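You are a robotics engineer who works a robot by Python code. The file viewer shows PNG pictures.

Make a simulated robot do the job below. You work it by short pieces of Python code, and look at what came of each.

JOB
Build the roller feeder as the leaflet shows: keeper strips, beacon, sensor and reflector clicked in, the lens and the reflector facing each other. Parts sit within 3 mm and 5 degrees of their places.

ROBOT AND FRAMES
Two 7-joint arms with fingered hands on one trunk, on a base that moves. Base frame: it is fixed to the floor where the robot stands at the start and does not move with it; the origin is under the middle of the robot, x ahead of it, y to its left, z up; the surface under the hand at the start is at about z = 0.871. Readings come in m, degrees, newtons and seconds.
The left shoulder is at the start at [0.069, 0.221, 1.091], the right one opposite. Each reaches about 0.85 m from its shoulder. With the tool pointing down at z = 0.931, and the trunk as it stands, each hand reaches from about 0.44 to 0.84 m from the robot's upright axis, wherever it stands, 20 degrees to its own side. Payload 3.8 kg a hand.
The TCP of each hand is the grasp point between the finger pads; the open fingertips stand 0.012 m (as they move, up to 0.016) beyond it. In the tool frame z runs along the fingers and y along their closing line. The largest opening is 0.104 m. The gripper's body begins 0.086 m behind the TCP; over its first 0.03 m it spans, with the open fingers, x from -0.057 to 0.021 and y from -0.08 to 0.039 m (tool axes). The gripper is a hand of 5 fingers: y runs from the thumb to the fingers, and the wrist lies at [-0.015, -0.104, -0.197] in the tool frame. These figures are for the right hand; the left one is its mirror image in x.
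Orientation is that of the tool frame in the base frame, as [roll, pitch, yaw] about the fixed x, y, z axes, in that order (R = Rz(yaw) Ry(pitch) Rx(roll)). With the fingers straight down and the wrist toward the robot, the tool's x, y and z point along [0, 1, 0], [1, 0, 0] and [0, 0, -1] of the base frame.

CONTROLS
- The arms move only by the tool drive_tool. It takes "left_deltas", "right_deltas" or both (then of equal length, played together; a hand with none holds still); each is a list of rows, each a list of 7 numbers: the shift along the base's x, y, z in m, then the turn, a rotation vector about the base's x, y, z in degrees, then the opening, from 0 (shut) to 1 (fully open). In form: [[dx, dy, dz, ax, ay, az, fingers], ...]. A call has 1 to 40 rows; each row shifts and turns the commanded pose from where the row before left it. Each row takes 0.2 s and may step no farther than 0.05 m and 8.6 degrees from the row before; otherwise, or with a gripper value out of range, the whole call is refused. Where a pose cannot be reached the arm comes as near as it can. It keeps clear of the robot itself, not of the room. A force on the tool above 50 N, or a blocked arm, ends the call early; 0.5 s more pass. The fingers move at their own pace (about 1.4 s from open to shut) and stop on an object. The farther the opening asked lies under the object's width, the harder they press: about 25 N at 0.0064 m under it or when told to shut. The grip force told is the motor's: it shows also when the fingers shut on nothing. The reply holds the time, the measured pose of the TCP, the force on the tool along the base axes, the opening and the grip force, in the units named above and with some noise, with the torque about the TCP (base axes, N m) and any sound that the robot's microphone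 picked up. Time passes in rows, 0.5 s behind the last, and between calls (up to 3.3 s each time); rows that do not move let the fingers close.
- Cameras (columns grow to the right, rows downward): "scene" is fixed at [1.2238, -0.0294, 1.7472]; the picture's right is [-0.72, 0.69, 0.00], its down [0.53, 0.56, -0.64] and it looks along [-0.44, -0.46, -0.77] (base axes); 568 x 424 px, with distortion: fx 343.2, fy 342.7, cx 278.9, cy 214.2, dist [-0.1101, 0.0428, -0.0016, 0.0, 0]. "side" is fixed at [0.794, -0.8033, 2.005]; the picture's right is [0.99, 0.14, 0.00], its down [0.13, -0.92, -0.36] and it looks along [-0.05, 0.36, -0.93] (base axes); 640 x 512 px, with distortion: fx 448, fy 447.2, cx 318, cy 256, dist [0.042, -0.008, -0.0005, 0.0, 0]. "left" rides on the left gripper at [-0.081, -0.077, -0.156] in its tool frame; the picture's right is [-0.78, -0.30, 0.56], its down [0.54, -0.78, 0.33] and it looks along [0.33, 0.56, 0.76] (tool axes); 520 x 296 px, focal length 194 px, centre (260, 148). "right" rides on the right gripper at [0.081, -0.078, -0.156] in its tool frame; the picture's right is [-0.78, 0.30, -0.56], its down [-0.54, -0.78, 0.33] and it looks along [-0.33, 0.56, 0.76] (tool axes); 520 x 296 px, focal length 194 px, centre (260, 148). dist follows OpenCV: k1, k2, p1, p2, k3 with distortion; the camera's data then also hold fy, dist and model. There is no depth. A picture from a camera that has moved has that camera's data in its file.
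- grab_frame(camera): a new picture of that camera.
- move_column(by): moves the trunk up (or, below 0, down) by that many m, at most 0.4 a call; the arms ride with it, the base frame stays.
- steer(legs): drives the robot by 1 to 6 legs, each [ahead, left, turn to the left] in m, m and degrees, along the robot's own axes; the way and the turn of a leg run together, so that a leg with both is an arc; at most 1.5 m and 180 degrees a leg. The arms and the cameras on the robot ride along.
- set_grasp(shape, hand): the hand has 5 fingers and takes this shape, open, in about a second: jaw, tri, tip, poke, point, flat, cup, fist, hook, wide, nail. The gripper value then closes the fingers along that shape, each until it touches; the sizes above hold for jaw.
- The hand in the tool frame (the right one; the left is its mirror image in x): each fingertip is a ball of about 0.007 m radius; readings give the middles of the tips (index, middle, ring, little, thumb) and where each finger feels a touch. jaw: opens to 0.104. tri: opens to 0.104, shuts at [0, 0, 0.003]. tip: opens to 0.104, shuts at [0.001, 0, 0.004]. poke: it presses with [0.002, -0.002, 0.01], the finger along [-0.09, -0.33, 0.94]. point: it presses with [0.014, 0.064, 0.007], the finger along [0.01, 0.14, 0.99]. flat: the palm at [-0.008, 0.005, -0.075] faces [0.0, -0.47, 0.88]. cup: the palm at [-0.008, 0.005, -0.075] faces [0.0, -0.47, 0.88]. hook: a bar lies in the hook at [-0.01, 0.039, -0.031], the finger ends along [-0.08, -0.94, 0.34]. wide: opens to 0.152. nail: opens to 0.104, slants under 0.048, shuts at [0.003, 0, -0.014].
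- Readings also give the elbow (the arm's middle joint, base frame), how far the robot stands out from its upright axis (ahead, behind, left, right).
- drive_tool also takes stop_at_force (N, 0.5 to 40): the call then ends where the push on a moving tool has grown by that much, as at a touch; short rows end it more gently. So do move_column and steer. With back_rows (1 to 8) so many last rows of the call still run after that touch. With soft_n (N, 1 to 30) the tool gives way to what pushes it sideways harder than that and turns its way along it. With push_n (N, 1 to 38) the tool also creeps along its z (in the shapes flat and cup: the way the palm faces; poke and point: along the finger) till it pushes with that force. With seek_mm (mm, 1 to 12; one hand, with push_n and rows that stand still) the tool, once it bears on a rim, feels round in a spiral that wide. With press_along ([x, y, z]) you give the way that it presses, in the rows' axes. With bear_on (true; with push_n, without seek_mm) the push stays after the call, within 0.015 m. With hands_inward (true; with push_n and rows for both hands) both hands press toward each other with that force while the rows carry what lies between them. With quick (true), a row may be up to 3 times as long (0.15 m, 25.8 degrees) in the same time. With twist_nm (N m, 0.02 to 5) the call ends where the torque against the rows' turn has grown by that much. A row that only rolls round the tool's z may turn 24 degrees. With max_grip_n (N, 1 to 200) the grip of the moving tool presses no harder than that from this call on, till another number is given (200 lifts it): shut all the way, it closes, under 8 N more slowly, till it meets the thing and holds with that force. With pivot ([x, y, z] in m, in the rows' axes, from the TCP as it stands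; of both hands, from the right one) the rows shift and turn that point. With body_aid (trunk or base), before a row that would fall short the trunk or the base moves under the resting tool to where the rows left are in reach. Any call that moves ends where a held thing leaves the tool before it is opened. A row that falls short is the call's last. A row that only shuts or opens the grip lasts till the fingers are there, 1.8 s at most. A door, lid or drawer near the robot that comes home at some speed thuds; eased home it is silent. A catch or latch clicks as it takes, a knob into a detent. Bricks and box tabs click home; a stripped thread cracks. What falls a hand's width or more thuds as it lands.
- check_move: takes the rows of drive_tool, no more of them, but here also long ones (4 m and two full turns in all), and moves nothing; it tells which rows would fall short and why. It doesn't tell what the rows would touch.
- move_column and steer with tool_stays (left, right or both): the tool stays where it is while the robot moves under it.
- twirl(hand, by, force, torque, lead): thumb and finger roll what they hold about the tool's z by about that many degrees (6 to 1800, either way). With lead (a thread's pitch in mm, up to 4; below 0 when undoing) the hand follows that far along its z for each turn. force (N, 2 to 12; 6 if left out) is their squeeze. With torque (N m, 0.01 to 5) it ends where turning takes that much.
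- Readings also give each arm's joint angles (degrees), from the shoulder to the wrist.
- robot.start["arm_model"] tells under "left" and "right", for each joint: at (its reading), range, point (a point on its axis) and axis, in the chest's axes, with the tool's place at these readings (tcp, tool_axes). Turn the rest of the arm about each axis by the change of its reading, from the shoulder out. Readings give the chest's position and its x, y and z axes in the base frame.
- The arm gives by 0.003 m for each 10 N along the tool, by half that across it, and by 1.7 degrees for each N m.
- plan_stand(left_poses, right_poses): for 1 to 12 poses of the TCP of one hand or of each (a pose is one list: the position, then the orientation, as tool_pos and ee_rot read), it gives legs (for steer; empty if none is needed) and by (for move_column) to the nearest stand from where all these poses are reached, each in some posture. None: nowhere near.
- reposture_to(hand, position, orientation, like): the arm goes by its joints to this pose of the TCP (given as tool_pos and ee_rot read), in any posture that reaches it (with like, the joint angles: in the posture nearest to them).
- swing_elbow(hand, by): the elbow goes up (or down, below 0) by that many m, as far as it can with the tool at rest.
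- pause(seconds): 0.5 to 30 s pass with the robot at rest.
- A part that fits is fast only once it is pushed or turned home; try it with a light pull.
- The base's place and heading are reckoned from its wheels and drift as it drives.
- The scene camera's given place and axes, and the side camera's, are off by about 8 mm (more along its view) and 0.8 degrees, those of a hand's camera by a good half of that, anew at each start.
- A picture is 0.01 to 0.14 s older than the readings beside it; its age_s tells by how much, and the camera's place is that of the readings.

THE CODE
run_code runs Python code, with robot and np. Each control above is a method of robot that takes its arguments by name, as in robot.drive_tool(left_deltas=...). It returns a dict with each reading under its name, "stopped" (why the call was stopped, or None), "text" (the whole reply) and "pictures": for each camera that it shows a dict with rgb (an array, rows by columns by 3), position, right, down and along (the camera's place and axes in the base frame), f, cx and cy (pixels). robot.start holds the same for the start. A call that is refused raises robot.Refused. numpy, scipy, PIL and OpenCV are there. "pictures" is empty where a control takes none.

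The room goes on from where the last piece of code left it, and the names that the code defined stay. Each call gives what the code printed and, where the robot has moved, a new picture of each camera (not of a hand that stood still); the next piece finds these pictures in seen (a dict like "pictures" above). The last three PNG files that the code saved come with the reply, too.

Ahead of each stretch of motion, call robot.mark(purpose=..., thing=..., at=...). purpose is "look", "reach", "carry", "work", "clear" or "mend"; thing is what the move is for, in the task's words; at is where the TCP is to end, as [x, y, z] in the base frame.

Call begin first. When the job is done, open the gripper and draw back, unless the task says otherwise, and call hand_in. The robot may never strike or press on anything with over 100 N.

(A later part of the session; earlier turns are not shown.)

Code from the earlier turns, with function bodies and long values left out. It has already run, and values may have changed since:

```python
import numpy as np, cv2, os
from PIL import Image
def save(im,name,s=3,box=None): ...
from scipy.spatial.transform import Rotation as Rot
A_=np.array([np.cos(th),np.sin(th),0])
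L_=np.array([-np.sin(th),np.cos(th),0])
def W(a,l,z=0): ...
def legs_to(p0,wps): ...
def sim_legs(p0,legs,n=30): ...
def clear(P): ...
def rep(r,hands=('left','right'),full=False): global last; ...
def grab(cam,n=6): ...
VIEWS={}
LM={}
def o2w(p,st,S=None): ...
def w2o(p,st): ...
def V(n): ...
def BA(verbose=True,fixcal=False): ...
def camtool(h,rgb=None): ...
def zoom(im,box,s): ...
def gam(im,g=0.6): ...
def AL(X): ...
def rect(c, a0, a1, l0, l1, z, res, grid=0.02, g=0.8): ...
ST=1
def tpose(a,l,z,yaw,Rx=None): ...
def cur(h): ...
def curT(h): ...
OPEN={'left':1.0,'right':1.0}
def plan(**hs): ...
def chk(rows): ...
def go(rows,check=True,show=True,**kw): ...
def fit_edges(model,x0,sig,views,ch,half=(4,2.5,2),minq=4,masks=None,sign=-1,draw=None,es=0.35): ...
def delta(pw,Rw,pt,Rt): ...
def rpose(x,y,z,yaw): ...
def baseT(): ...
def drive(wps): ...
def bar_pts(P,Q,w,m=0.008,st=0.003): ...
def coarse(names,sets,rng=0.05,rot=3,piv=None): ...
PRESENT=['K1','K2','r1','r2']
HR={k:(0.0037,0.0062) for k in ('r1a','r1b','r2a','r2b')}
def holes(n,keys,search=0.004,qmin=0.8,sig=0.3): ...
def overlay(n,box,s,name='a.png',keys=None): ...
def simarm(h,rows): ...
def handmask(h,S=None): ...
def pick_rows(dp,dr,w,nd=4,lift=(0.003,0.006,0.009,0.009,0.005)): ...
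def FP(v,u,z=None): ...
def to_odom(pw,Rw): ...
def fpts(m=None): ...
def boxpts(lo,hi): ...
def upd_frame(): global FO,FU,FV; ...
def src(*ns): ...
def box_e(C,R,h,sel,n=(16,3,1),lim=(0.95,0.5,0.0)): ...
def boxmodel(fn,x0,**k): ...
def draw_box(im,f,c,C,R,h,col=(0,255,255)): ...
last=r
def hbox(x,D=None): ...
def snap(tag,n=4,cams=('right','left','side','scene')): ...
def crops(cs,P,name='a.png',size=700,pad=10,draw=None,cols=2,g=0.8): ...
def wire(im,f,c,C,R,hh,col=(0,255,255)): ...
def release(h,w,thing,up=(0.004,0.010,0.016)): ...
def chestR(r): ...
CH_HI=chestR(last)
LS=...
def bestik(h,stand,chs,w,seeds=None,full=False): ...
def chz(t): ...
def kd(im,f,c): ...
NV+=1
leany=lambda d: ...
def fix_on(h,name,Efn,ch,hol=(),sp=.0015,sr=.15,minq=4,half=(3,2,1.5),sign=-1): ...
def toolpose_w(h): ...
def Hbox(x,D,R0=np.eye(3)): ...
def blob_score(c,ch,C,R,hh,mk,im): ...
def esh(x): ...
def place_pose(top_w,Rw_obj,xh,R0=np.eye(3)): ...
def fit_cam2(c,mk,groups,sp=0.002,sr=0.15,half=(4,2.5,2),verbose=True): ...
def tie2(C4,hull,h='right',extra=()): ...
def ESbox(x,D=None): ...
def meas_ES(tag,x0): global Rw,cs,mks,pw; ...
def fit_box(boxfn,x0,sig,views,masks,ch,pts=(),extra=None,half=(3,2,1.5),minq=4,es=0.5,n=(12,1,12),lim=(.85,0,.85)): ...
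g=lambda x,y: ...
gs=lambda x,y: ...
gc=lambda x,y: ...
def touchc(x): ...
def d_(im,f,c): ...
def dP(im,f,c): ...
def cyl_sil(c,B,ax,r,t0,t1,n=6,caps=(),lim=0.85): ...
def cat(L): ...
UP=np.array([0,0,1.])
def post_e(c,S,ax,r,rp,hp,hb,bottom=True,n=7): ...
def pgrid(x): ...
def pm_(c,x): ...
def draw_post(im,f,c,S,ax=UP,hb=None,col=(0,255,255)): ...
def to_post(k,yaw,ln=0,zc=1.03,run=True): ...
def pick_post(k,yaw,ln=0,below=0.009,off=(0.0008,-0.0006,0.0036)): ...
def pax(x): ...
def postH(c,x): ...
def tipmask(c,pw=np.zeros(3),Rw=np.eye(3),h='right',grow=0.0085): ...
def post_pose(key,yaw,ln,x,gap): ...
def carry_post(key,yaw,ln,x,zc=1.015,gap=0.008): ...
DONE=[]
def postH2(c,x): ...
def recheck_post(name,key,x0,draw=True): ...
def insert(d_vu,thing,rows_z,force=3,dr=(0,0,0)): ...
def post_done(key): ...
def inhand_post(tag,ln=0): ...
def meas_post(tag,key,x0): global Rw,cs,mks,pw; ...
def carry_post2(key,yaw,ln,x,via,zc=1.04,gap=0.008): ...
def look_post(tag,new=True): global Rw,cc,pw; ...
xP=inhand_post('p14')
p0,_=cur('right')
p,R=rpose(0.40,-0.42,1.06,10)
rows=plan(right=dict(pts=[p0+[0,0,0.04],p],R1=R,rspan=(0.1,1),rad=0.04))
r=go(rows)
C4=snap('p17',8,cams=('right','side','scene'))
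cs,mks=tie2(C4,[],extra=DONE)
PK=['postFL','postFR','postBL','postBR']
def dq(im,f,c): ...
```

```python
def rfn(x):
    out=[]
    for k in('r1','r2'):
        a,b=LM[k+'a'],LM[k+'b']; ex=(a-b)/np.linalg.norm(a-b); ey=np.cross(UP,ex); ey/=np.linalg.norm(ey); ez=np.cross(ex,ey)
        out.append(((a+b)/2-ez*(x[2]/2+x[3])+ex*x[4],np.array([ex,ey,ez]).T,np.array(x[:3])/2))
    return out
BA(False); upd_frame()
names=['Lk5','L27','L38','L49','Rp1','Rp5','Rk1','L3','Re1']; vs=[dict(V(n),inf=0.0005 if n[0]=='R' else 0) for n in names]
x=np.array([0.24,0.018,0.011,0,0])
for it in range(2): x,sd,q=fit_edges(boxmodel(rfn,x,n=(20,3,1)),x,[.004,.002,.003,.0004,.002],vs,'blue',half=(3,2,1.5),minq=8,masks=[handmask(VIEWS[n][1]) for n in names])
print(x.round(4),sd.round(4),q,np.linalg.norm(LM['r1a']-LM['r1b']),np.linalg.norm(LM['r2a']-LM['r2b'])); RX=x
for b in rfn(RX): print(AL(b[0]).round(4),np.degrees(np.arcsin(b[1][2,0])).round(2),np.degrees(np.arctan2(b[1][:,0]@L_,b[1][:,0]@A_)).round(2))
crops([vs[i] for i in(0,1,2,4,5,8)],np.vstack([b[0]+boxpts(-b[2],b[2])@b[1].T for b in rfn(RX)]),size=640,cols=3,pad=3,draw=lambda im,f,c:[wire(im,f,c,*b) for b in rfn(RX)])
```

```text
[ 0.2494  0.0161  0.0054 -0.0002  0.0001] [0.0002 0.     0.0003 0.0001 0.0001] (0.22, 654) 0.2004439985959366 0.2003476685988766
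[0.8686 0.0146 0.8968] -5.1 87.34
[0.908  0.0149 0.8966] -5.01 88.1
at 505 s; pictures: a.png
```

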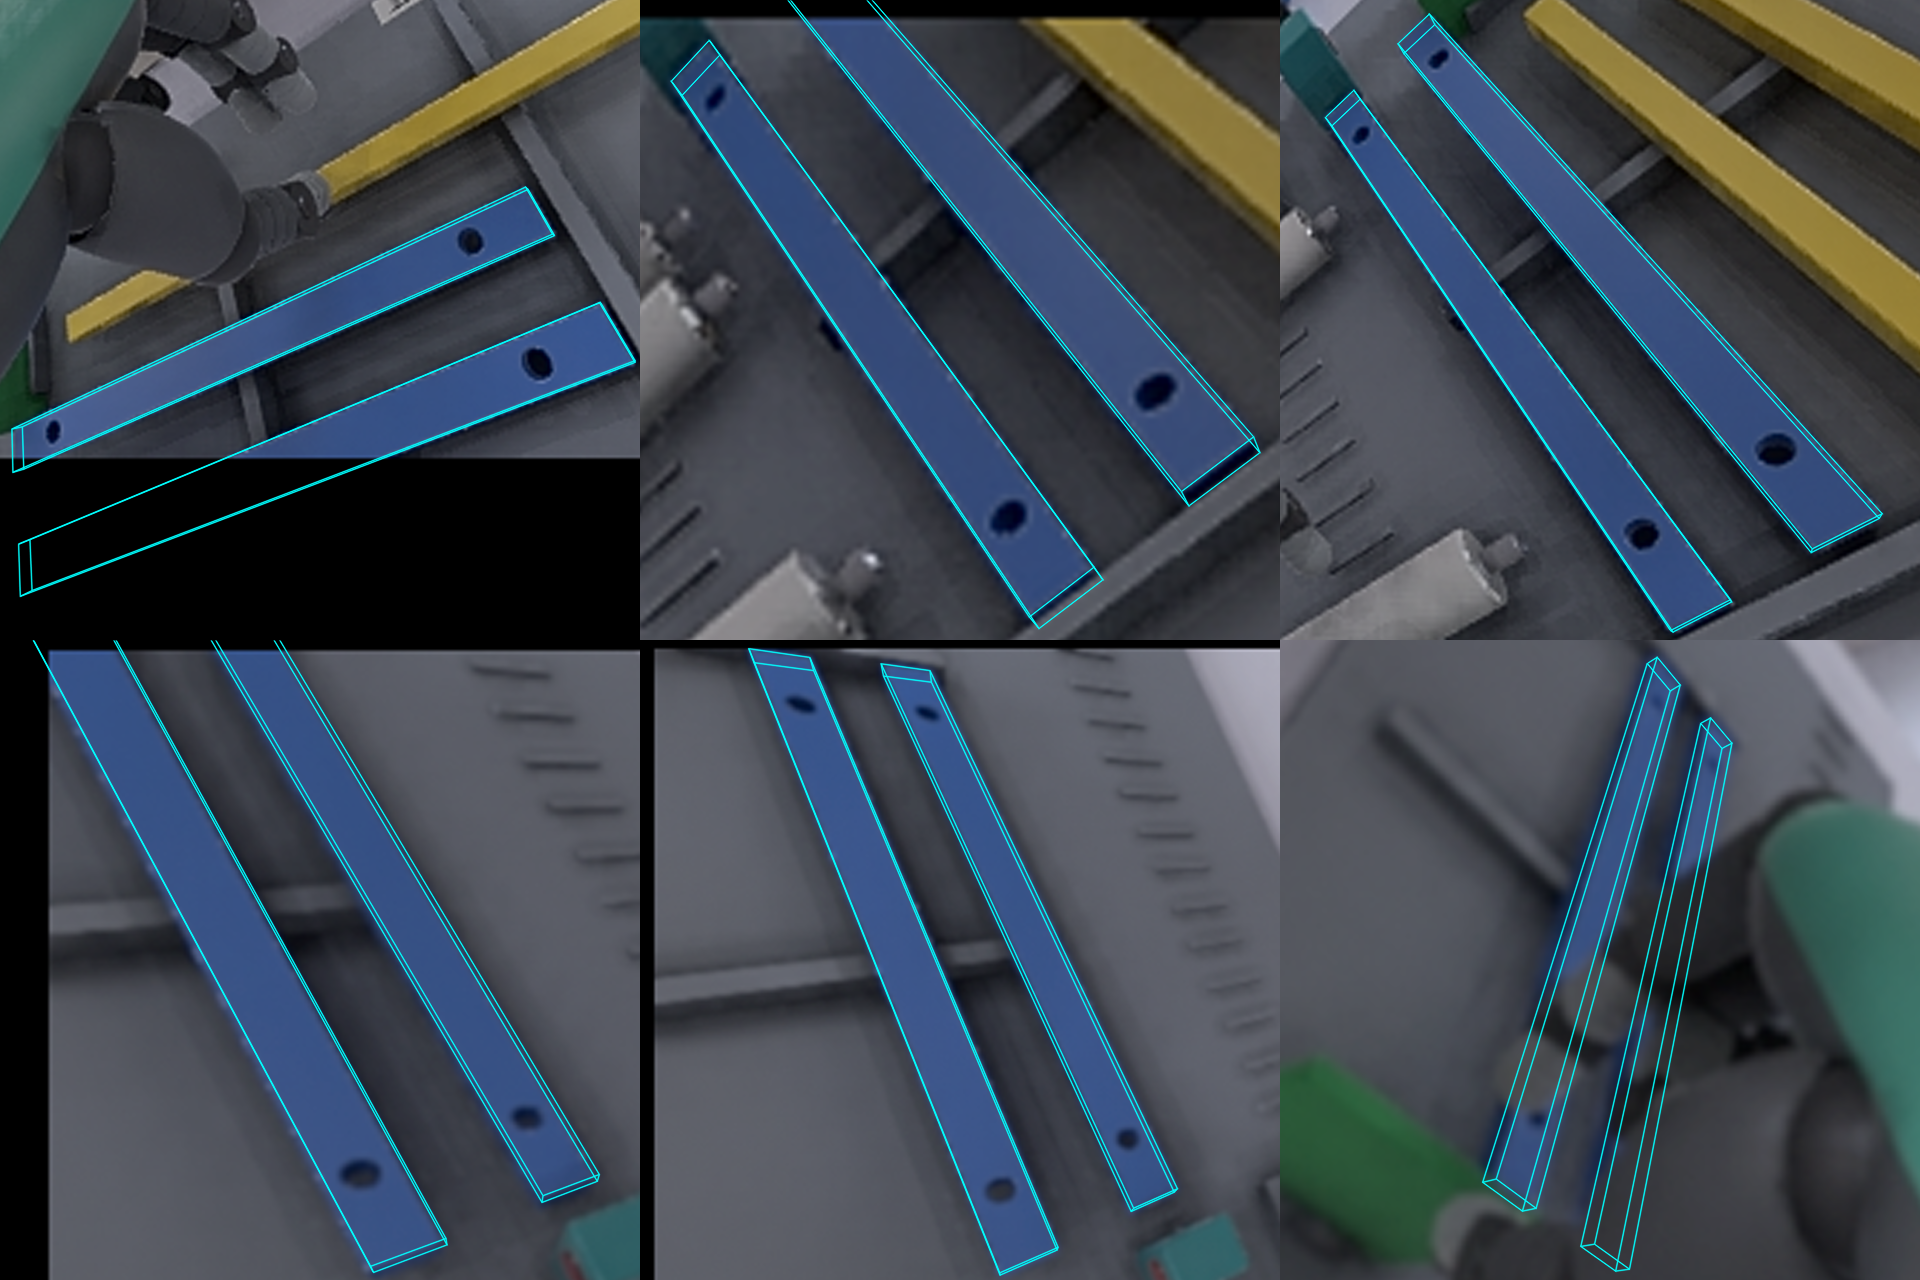

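```python
RD=np.array([0.25,0.016,0.0105]); RX=np.r_[RD,0,0]
Image.fromarray(np.hstack([rect(V(n),0.83,0.95,-0.03,0.06,0.889,0.0002,grid=0.01) for n in('Rp5','L38','Lk5')])).save('a.png')
for ab in(1.15,1.1,1.05,1.0,0.96,0.92):
    st=np.array([ab,0.63,-90])
    print(ab,'right',[round(bestik('right',st,CH_HI,(0.869,0.027,z,177),seeds=([96,39,-107,72,67,-98,128],[110,20,-125,60,85,-90,140]))) for z in(0.897,1.05)],'left',[round(bestik('left',st,CH_HI,(0.908,0.027,z,178),seeds=([78,5,-73,49,98,-68,-56],[90,10,-70,40,105,-80,-50]))) for z in(0.897,1.05)])
print(baseT())
for wps in([(0.06,0.15,5),(0.2,0.65,-36),(1.12,0.632,-90)],[(0.08,0.62,-20),(1.12,0.632,-90)],[(0.2,0.65,-36),(1.12,0.632,-90)],[(0.05,0.3,0),(0.25,0.68,-40),(1.12,0.632,-90)]):
    b=baseT(); P=sim_legs(b,legs_to(b,wps)); print(clear(P).reshape(-1,30)[:,::3].round(3).tolist())
```

```text
1.15 right [20, 16] left [-69, -61]
1.1 right [21, 13] left [-49, -40]
1.05 right [22, 11] left [-30, -21]
1.0 right [20, 9] left [-9, -2]
0.96 right [12, 7] left [15, 23]
0.92 right [-11, -4] left [27, 31]
[ 0.1245 -0.1884 35.5862]
[[0.0, 0.017, 0.033, 0.047, 0.061, 0.074, 0.085, 0.096, 0.105, 0.114], [0.119, 0.135, 0.143, 0.152, 0.156, 0.154, 0.154, 0.156, 0.16, 0.166], [0.17, 0.136, 0.107, 0.101, 0.114, 0.121, 0.12, 0.114, 0.1, 0.081]]
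[[0.0, 0.045, 0.085, 0.119, 0.148, 0.171, 0.189, 0.206, 0.22, 0.223], [0.227, 0.184, 0.147, 0.134, 0.141, 0.153, 0.151, 0.139, 0.118, 0.088]]
[[0.0, 0.048, 0.089, 0.124, 0.151, 0.17, 0.179, 0.173, 0.168, 0.167], [0.17, 0.136, 0.107, 0.101, 0.114, 0.121, 0.12, 0.114, 0.1, 0.081]]
[[0.0, 0.024, 0.046, 0.066, 0.083, 0.099, 0.113, 0.125, 0.134, 0.141], [0.145, 0.152, 0.16, 0.161, 0.157, 0.154, 0.153, 0.153, 0.153, 0.155], [0.158, 0.127, 0.105, 0.11, 0.12, 0.124, 0.121, 0.113, 0.099, 0.08]]
at 505 s; pictures: a.png
```

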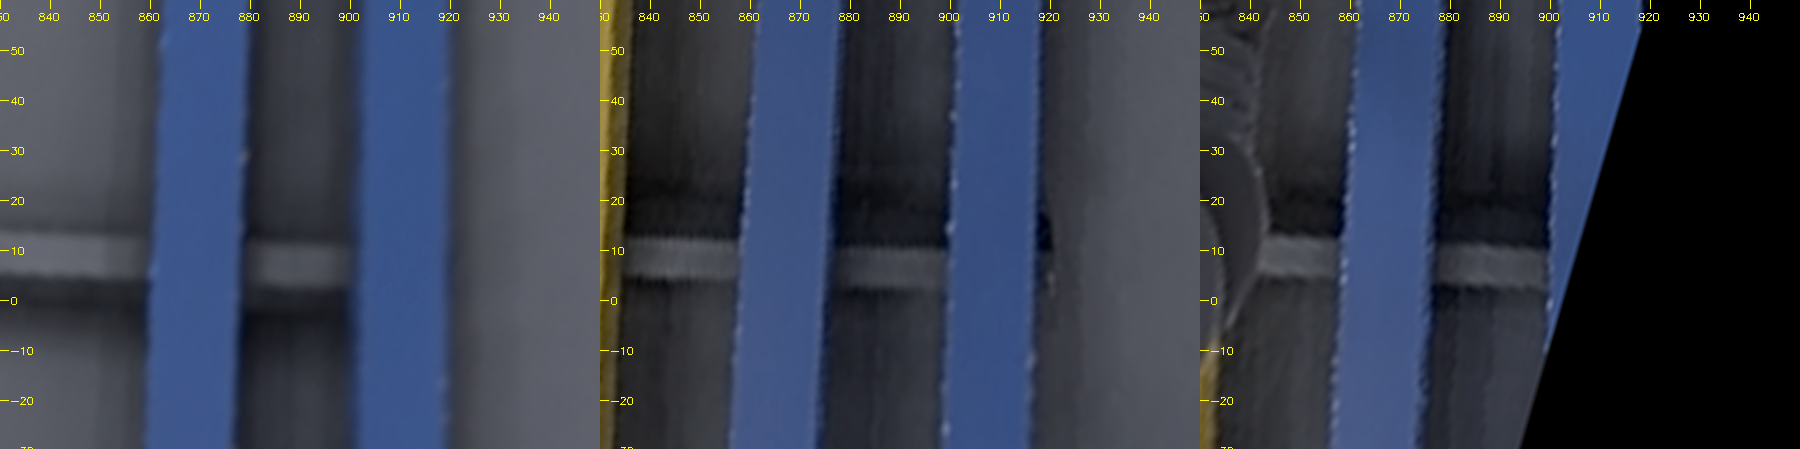

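```python
robot.mark(purpose='reach',thing='guide rail',at=list(w2o(W(0.869,0.029,0.897),ST)))
r=robot.move_column(by=0.135); rep(r); print(curT('right'),curT('left'),chestR(last)[0])
assert min(curT('right')[2],curT('left')[2])>1.185
r=robot.set_grasp(shape='tri',hand='right'); rep(r,[]); OPEN['right']=1.0
drive([(0.2,0.65,-36),(1.13,0.635,-90)]); print(last.get('cut short'))
NV+=1; ns=[f'R{NV}',f'L{NV}']
for n,h in zip(ns,('right','left')): VIEWS[n]=(grab(h,5),h,ST)
def railsets():
    return [bar_pts(b[0]-b[1][:,0]*0.125+[0,0,0.005],b[0]+b[1][:,0]*0.125+[0,0,0.005],0.016)+('blue',) for b,k in zip(rfn(RX),('r1','r2')) if k in PRESENT]
coarse(ns,railsets(),rng=0.06,rot=4.5); print(baseT())
KEYS=['r1a','r1b','r2a','r2b','screwBL','screwFL','sensTop','beacTop','trayC3','leafTL','standL']
Image.fromarray(np.vstack([overlay(n,(0,0,520,296),2,None,keys=KEYS)[0] for n in ns])).save('a.png')
```

```text
t=507.0 stopped=None
 left: p=[0.4132, 0.0797, 1.2199] rot=[-179.5, -0.3, 19.9] F=[-0.8, 0.5, 0.2] T=[-0.03, 0.01, 0.01] w=0.0256 g=0.1 q=[74.7, 44.0, -26.0, 87.3, 102.9, -115.0, -42.7] el=[0.1592, 0.1741, 1.1845]
 right: p=[0.5923, -0.5588, 1.1928] rot=[-179.7, -0.2, 119.6] F=[0.9, -0.2, -0.2] T=[-0.02, 0.0, 0.04] w=0.0272 g=0.1 q=[57.8, 104.7, -32.1, 112.7, 104.2, -70.7, 5.5] el=[0.2381, -0.7776, 1.2845]
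[ 0.6963 -0.297   1.1928 45.4873] [  0.3493   0.2681   1.2199 -54.2112] [-0.0124 -0.0011  1.2331]
t=507.9 stopped=None
legs [[0.077, 0.896, -71.586], [0.452, 0.853, -54.0]] clear 0.0
t=518.1 stopped=None
 cut short: leg 1, 2
base [  1.1378   0.6799 -87.9138]
leg 1, 2
coarse shift [0.028  0.0155 0.5   ]
[  1.1236   0.6528 -88.4138]
at 522 s; pictures: scene, right, left, side, a.png
```

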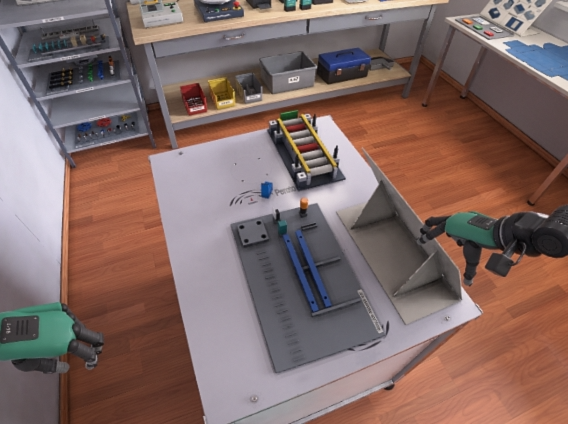

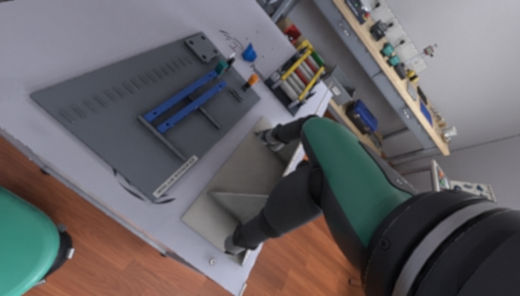

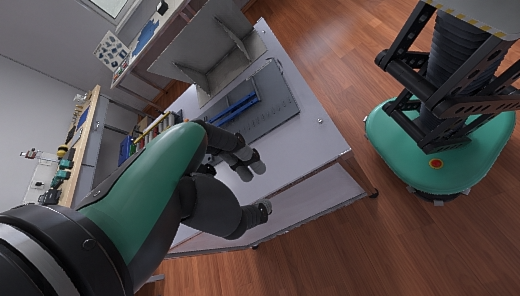

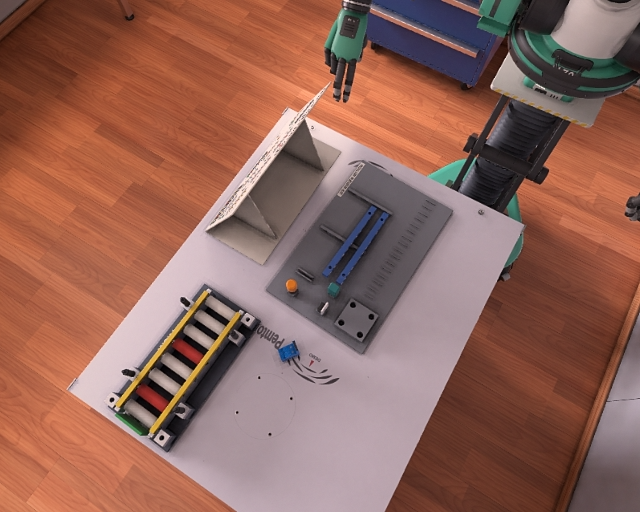

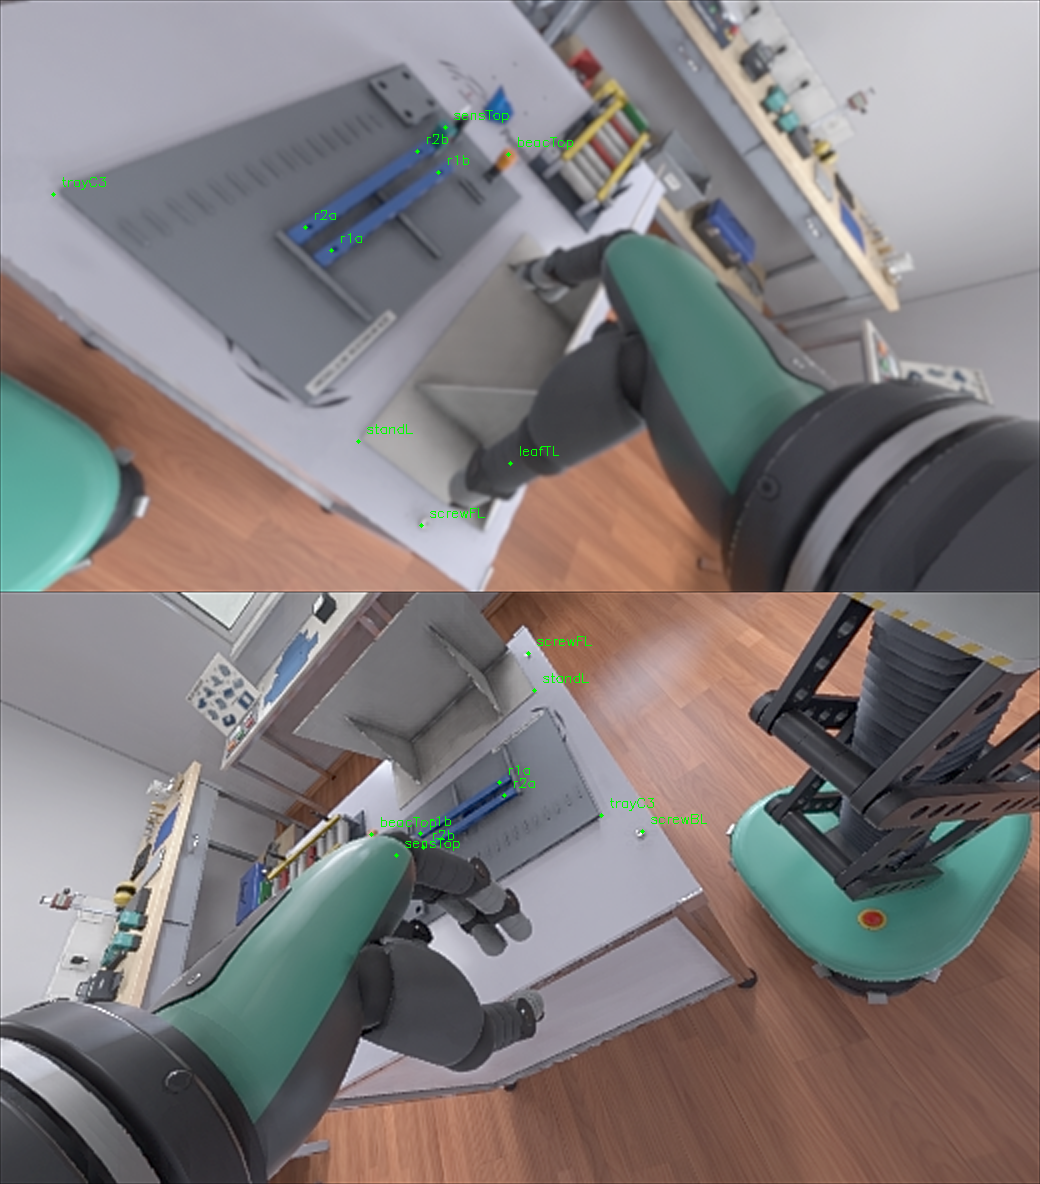

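```python
for n in ns: holes(n,['r1a','r1b','r2a','r2b'],search=0.006)
BA(False); upd_frame(); print(baseT())
def rail_grasp(i,up=0.0,s=0.0145):
    C,R,hh=rfn(RX)[i]; Rt=np.array([-R[:,0],R[:,1],-R[:,2]]).T
    return C+R[:,0]*s+R[:,2]*(0.0036+0.0005)+[0,0,up],Rt
pt,Rt=rail_grasp(0,0.034); p,R=to_odom(pt,Rt); print(AL(pt))
k=dict(pts=[tpose(0.80,0.17,1.17,0)[0],p+[0,0,0.05],p],R1=R,w=0.235,rspan=(0.05,0.8),wspan=(0,0.7),rad=0.06)
rows=plan(right=k); simarm('right',rows['right']); chk(rows)
def hand_clear(h,rows):
    p,R=cur(h); s=np.array([1 if h=='right' else -1,1,1]); d=[]
    P=np.vstack([[0,.06,.005],[0,-.06,.005],[-.05,.03,-.05],[-.05,.04,-.1],[.02,.05,-.07],[0,-.075,-.06],[.081,-.078,-.156],[-.015,-.104,-.197]])*s
    for row in rows:
        p=p+row[:3]; R=Rot.from_rotvec(row[3:6],degrees=True).as_matrix()@R; Q=AL(o2w(p+P@R.T,ST)); d.append(np.linalg.norm(Q[:,None]-LS[None],axis=2).min())
    print(' hand-leaflet',np.round(d,2).tolist())
hand_clear('right',rows['right'])
```

```text
R61 holes [('r1a', [1.6, -1.0]), ('r1b', [1.1, -0.4]), ('r2a', [1.8, -0.8]), ('r2b', [1.2, -0.3])]
L61 holes []
[  1.1219   0.6587 -88.1799]
[0.8693 0.0291 0.9309]
 sim right elbow end [0.831 0.352 1.151] min z 1.151 leaflet dist elbow 0.157 forearm 0.151 q [  76.   22.  -73.   53.   37. -104.  122.]
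24 rows: every row is in reach
 hand-leaflet [0.08, 0.09, 0.09, 0.11, 0.11, 0.11, 0.11, 0.11, 0.11, 0.11, 0.11, 0.11, 0.12, 0.13, 0.13, 0.14, 0.15, 0.16, 0.17, 0.18, 0.19, 0.2, 0.2, 0.21]
at 524 s; pictures: scene, side
```

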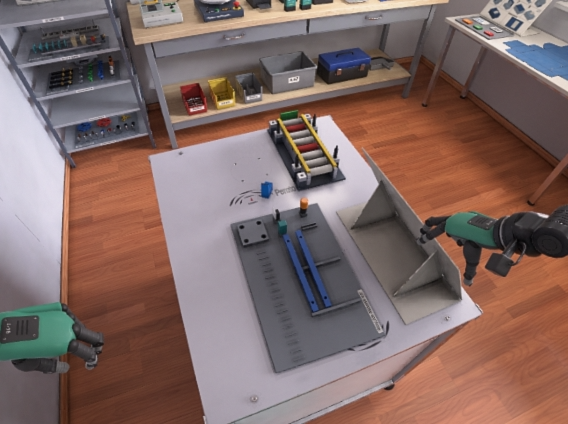

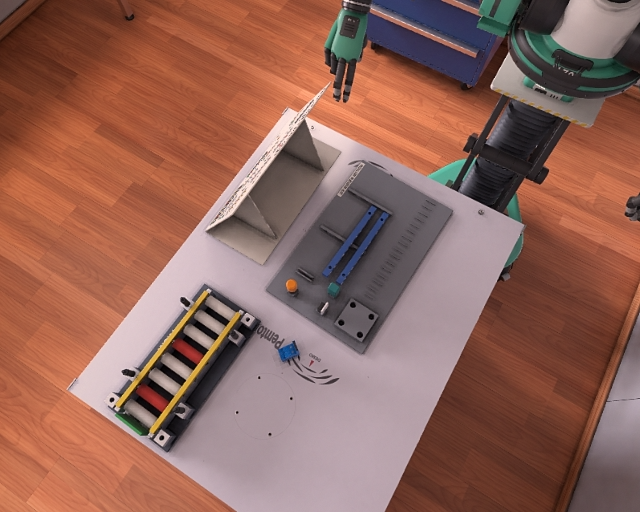

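```python
robot.mark(purpose='reach',thing='guide rail',at=list(p))
r=go(rows,check=False); print([last['right_fingertips'][j] for j in(0,1,4)])
def rail_top_e(c,i):
    C,R,hh=rfn(RX)[i]; sel=[(0,1,s,2,1) for s in(-1,1)]+[(1,0,s,2,1) for s in(-1,1)]; P,T,O=box_e(C,R,hh,sel,n=(24,3,0)); return P,T,O-R[:,2]
def rail_fix(h,tag):
    n=h[0].upper()+tag; VIEWS[n]=(grab(h,6),h,ST); ids=[i for i,k in enumerate(('r1','r2')) if k in PRESENT]
    cc,pw,Rw=fix_on(h,n,lambda c:cat([rail_top_e(c,i) for i in ids]),'lum',hol=[k+e for k in PRESENT for e in'ab'],sp=0.002,half=(3,2,1.5),minq=3)
    im,f=zoom(gam(cc['rgb'],0.7),(60,40,460,296),3)
    for i in ids: wire(im,f,cc,*rfn(RX)[i])
    Image.fromarray(im).save('a.png'); return cc,pw,Rw
cc,pw,Rw=rail_fix('right','r1')
```

```text
t=529.5 stopped=None
 right: p=[0.8705, -0.278, 0.932] rot=[179.8, -5.3, -108.2] F=[0.0, 0.1, 0.1] T=[-0.01, -0.04, 0.0] w=0.0258 g=0.0 q=[74.4, 21.7, -71.8, 53.3, 35.4, -104.1, 121.6] el=[0.9198, 0.0457, 1.1472]
 right joints allow a turn about the tool's z of: [20.0, -180.0]
  table right [  0.8682   0.0292   0.932  177.4017]
[[0.0085, 0.0202, 0.0041], [-0.0094, 0.0188, 0.0044], [0.0006, -0.0197, 0.0038]]
Rr1 holes [('r1b', [3.4, 0.2]), ('r2a', [1.6, -0.5]), ('r2b', [3.6, 0.2])]
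n 72 med 0.48 shift [ 0.2 -2.6 -0.3] [ 0.04 -0.09  0.07]
vis a,l,z [0.8678 0.0263 0.9313] yaw 177.54 lean a,l [-0.28 -4.99]
   read [  0.8682   0.0292   0.932  177.4017]
at 530 s; pictures: scene, right, side, a.png
```

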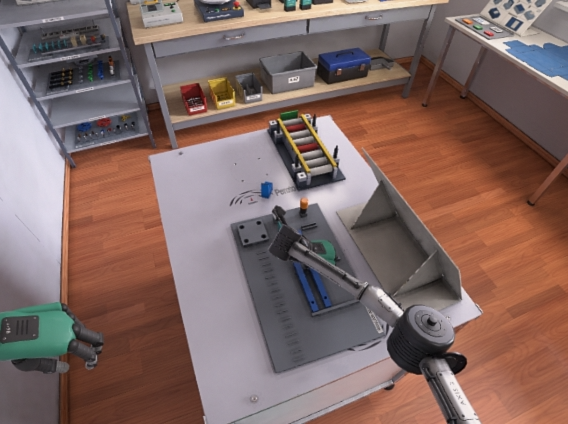

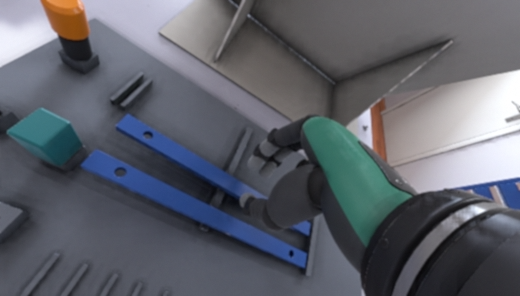

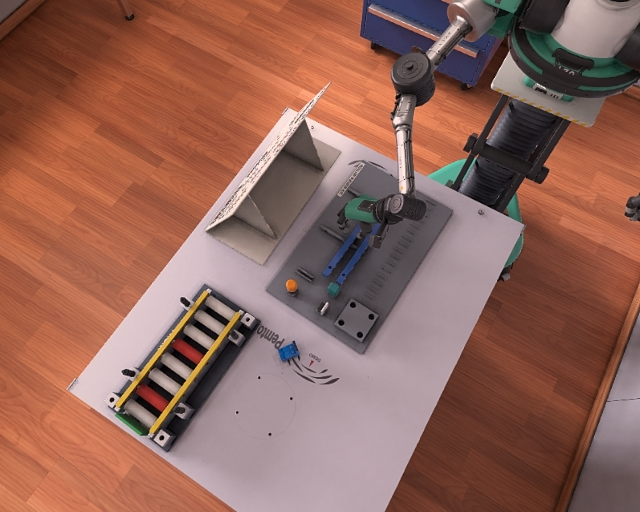

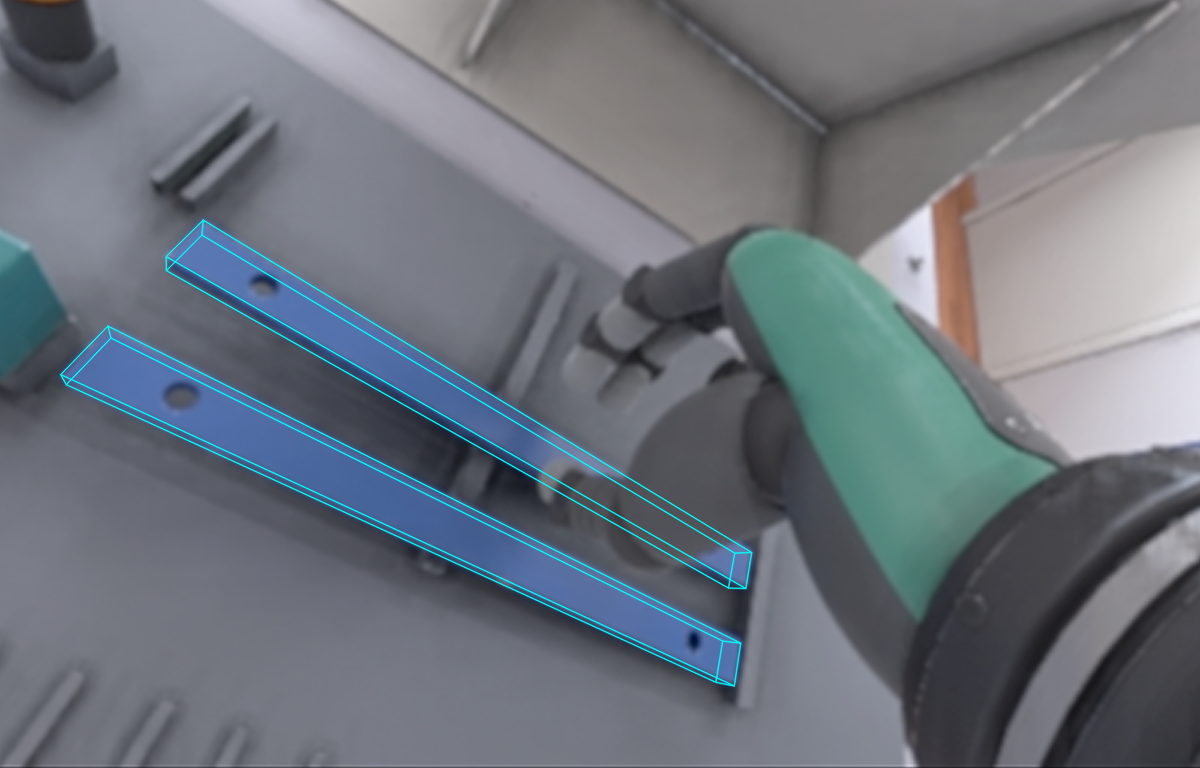

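```python
pt,Rt=rail_grasp(0); dp,dr=delta(pw,Rw,pt,Rt); print(dp,dr,AL(pt))
robot.mark(purpose="reach",thing="guide rail 1",at=to_odom(pt,Rt)[0].tolist())
r=go({'right':pick_rows(dp,dr,0.235)},check=False,max_grip_n=10)
print(r['text'][-900:])
```

```text
[ 0.0023  0.0023 -0.0344] [-0.1112 -0.0325 -0.1795] [0.8693 0.0291 0.8969]
t=532.7 stopped=None
 right: p=[0.8728, -0.2747, 0.9282] rot=[179.8, -5.3, -108.2] F=[-0.2, 0.3, -1.1] T=[0.01, 0.03, -0.01] w=0.0126 g=9.9 q=[74.8, 22.6, -73.2, 54.9, 36.8, -104.4, 122.7] el=[0.9179, 0.0471, 1.1482]
 right_touch: [[0.0093, 0.0069, 0.0043], [-0.009, 0.0064, 0.0029], None, None, [-0.0004, -0.0083, 0.0036]]
 right joints allow a turn about the tool's z of: [20.0, -180.0]
  table right [  0.8695   0.0329   0.9282 177.4017]
_tool_pos: [0.8728, -0.2747, 0.9282]
right_ee_rot: [179.8, -5.3, -108.2]
right_wrist_force: [-0.2, 0.3, -1.1]
right_wrist_torque: [0.01, 0.03, -0.01]
right_width: 0.0126
right_grasp_force: 9.9
right_shape: tri
right_fingertips: [[0.009, 0.0112, 0.0041], [-0.0097, 0.0116, 0.0046], [-0.0246, -0.0061, -0.0644], [-0.0358, -0.0071, -0.0694], [0.0012, -0.0156, 0.0034]]
right_touch: [[0.0093, 0.0069, 0.0043], [-0.009, 0.0064, 0.0029], -, -, [-0.0004, -0.0083, 0.0036]]
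right_joint angles: [74.8, 22.6, -73.2, 54.9, 36.8, -104.4, 122.7]
right_elbow: [0.9179, 0.0471, 1.1482]
right joints allow a turn about the tool's z of: [20.0, -180.0]
trunk travel left (down, up): [-0.304, 0.153]
robot x, y, heading: [1.2841, 0.2601, -103.8]
stands out: [0.644, 0.335, 0.49, 0.382]
chest position: [1.2881, 0.2716, 1.2324]
chest axes: [[-0.2377, -0.9693, -0.0633], [0.9712, -0.2382, 0.0], [-0.0151, -0.0615, 0.998]]
at 533 s; pictures: scene, right, side
```

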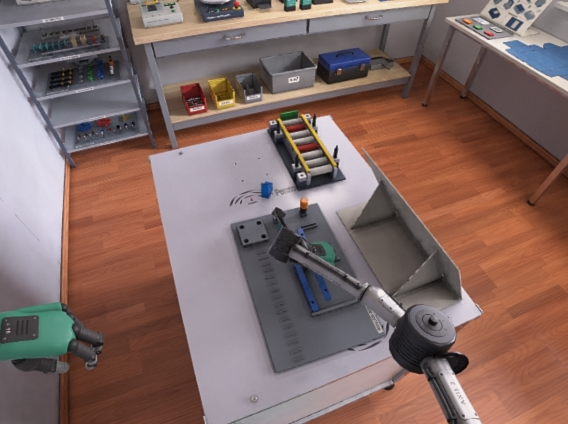

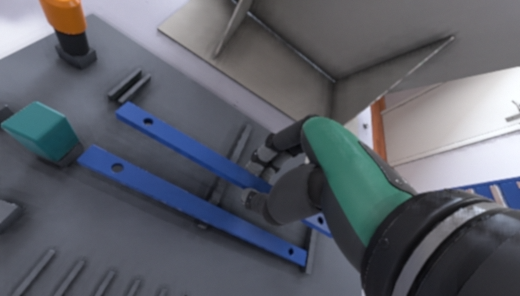

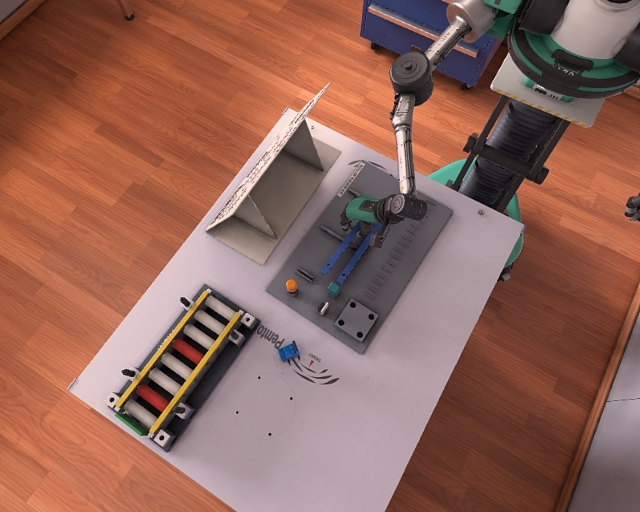

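```python
PRESENT.remove('r1')
VIEWS['Rr1b']=(grab('right',6),'right',ST)
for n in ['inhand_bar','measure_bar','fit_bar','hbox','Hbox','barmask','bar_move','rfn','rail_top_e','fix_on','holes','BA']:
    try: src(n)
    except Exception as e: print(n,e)
```

```text
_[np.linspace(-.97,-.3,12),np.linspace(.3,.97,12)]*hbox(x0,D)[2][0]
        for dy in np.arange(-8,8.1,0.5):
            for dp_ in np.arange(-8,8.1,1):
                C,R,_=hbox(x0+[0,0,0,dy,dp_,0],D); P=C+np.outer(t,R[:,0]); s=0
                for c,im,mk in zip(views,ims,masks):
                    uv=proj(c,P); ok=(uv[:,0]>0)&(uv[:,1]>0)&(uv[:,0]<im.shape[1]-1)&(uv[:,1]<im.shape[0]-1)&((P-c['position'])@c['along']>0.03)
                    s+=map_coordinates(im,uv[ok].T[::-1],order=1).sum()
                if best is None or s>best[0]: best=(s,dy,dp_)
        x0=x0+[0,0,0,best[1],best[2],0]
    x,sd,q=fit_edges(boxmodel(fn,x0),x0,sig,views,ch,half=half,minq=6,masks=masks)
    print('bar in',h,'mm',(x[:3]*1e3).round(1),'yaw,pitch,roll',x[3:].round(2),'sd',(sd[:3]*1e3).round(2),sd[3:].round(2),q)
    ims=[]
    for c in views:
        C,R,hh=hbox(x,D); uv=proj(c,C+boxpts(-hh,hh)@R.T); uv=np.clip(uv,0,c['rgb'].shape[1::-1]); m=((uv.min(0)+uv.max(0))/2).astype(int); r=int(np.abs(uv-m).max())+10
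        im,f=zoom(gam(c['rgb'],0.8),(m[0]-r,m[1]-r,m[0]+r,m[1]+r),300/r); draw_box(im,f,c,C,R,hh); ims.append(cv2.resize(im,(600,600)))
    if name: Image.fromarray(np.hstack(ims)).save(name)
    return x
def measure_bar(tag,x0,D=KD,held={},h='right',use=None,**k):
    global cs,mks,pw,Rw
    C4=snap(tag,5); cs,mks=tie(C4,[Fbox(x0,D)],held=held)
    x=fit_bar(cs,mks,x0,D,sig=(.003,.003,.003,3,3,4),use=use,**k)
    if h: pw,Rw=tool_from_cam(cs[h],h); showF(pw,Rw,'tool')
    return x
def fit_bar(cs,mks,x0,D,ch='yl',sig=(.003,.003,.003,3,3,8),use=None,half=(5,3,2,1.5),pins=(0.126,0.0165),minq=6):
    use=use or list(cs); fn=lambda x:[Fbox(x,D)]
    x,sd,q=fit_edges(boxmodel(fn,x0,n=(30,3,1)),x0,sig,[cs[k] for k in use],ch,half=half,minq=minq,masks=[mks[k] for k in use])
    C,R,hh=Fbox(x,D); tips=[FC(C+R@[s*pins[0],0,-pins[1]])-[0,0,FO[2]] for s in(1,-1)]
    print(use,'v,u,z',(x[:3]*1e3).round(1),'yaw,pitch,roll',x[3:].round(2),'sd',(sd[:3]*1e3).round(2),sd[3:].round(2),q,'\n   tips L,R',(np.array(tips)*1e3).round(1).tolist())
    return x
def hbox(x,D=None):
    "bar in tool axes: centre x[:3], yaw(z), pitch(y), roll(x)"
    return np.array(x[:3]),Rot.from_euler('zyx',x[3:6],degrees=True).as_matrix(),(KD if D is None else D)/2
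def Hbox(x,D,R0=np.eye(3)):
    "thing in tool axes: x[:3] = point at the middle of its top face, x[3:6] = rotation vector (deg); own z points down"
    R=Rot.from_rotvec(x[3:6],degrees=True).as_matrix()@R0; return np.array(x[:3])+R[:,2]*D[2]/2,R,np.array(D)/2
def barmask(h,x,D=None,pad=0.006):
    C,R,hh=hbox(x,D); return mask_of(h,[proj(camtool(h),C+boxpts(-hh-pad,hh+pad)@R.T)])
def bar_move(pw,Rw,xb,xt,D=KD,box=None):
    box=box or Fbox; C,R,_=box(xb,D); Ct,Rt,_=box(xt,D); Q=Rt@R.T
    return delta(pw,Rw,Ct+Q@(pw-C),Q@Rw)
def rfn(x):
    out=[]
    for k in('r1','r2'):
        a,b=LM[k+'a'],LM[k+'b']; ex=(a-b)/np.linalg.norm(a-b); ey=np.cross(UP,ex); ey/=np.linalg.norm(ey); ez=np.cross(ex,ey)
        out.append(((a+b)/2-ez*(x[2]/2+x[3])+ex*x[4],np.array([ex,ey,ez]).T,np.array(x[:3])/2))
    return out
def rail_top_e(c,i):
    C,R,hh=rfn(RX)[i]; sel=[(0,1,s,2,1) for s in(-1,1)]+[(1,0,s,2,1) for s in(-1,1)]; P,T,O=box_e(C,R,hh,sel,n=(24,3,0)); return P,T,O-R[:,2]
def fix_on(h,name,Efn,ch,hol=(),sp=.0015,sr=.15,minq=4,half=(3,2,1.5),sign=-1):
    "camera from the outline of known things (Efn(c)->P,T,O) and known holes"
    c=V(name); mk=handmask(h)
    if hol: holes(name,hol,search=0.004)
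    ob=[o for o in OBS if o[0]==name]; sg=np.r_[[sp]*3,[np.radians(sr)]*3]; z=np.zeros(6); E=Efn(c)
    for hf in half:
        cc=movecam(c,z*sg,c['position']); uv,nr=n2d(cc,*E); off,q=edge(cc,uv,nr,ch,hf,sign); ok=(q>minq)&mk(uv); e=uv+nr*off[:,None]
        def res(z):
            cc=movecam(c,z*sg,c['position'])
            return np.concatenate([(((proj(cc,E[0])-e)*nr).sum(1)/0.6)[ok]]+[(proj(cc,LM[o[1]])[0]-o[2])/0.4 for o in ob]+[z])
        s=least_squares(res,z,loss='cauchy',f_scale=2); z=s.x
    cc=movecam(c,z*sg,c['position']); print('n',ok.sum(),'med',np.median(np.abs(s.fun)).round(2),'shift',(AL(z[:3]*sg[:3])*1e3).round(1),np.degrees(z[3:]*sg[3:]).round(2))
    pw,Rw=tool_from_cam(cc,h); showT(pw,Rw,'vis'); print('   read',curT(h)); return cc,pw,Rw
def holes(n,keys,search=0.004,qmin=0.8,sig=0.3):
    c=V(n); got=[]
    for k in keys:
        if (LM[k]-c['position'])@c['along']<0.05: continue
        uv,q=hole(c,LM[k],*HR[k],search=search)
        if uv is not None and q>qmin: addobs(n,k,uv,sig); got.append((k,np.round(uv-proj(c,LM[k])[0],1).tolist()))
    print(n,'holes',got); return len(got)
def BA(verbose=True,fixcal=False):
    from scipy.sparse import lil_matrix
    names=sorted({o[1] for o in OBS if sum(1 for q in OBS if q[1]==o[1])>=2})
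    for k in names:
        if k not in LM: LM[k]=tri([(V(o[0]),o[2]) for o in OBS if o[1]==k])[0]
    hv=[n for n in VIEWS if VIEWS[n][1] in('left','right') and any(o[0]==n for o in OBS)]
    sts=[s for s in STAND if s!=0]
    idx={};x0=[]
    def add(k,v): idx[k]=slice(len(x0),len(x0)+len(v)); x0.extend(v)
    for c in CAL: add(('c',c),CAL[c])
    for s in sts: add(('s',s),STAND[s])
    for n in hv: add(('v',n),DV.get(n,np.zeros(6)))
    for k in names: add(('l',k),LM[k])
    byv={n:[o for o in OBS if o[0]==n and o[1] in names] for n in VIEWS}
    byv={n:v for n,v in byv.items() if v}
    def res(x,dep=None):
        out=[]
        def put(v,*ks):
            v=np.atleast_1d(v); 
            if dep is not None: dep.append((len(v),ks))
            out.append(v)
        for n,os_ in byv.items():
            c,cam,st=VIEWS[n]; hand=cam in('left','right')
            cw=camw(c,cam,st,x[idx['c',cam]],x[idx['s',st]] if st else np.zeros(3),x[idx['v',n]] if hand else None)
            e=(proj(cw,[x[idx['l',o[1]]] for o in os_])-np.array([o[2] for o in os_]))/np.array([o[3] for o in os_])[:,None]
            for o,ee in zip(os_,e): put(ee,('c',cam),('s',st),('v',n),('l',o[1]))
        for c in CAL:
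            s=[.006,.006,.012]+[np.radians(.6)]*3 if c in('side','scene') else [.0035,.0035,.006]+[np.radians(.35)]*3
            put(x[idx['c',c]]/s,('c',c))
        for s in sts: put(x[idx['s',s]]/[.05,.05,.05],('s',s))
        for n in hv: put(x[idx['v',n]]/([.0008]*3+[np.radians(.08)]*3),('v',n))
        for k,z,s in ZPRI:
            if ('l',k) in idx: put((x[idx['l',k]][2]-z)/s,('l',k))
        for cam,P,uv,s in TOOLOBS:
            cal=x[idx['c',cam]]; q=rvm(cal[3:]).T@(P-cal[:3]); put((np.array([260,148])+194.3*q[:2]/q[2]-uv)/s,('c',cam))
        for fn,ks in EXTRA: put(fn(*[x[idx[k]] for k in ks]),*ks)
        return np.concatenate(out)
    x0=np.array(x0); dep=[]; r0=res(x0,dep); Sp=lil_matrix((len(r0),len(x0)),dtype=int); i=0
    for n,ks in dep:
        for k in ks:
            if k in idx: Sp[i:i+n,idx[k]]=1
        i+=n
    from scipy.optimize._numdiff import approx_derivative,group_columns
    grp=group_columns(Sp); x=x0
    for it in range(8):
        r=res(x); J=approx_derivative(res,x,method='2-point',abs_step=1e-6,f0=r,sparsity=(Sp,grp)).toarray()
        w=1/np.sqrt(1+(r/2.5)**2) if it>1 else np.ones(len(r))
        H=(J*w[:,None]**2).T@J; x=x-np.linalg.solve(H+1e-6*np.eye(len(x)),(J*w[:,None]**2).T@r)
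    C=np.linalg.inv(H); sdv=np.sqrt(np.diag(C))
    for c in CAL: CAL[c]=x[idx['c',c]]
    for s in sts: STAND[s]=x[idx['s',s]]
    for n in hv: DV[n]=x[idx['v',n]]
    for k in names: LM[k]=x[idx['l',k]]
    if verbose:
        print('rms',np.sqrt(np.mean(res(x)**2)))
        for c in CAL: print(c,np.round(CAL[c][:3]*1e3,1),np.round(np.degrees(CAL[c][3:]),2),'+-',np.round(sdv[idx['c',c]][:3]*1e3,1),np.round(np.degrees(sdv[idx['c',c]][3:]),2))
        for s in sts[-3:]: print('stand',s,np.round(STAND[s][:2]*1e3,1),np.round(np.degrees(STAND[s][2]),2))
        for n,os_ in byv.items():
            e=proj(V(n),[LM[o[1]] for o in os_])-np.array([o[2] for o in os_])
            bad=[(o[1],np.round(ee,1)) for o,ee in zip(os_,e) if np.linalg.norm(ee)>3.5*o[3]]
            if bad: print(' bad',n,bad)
at 533 s; pictures: none, as the robot has not moved
```

```python
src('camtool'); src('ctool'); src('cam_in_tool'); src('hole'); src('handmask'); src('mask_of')
print({k:HR[k] for k in HR if k[:2] in('r1','r2')}, RX, RD)
c=dict(camtool('right')); c['rgb']=VIEWS['Rr1b'][0]['rgb']
x0=np.array([-0.0145*1,-0.0007,0.0036+0.0005,0,0,0])
im,f=zoom(gam(c['rgb'],0.7),(60,40,460,296),3)
C,R,hh=rfn(RX)[0]; pt,Rt=rail_grasp(0); print(Rt.T@(C-pt))
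x0[:3]=Rt.T@(C-pt)
wire(im,f,c,*hbox(x0,np.array(RD)))
Image.fromarray(im).save('a.png')
```

```text
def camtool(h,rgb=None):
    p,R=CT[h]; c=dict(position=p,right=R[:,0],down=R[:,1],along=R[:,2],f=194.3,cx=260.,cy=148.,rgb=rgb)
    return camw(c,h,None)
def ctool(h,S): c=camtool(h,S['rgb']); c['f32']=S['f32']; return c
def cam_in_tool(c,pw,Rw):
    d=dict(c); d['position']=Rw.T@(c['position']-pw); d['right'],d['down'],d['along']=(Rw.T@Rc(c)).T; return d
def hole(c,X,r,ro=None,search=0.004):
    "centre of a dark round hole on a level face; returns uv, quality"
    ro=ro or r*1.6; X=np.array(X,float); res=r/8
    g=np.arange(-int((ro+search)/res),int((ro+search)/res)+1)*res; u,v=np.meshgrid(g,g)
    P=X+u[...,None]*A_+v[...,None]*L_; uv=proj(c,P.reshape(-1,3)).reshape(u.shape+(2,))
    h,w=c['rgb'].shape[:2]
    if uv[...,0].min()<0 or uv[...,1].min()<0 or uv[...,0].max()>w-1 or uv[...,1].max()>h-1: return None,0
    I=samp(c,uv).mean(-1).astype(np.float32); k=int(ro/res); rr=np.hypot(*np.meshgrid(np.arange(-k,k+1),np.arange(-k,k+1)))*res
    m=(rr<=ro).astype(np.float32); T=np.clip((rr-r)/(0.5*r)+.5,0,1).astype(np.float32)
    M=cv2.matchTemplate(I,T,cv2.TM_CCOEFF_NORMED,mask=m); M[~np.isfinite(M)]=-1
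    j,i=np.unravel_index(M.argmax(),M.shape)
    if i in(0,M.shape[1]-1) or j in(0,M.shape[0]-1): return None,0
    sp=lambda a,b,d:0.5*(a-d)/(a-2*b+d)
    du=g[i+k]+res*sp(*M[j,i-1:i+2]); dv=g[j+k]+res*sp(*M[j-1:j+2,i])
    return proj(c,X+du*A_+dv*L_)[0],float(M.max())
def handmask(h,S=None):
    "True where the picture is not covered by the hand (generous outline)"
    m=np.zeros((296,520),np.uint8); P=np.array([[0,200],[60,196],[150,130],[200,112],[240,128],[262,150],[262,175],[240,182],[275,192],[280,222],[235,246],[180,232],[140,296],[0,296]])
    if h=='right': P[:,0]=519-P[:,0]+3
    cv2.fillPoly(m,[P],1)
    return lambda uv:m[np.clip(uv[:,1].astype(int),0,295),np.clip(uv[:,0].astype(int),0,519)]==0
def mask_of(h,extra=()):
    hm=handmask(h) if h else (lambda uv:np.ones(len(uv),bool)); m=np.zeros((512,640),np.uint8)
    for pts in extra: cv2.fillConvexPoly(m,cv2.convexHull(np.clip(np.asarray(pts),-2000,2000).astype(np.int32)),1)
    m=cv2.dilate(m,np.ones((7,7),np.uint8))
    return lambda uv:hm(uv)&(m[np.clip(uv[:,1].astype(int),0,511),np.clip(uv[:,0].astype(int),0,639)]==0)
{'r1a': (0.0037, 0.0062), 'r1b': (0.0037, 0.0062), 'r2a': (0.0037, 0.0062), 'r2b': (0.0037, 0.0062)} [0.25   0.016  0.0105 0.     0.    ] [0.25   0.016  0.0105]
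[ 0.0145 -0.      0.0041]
at 533 s; pictures: a.png
```

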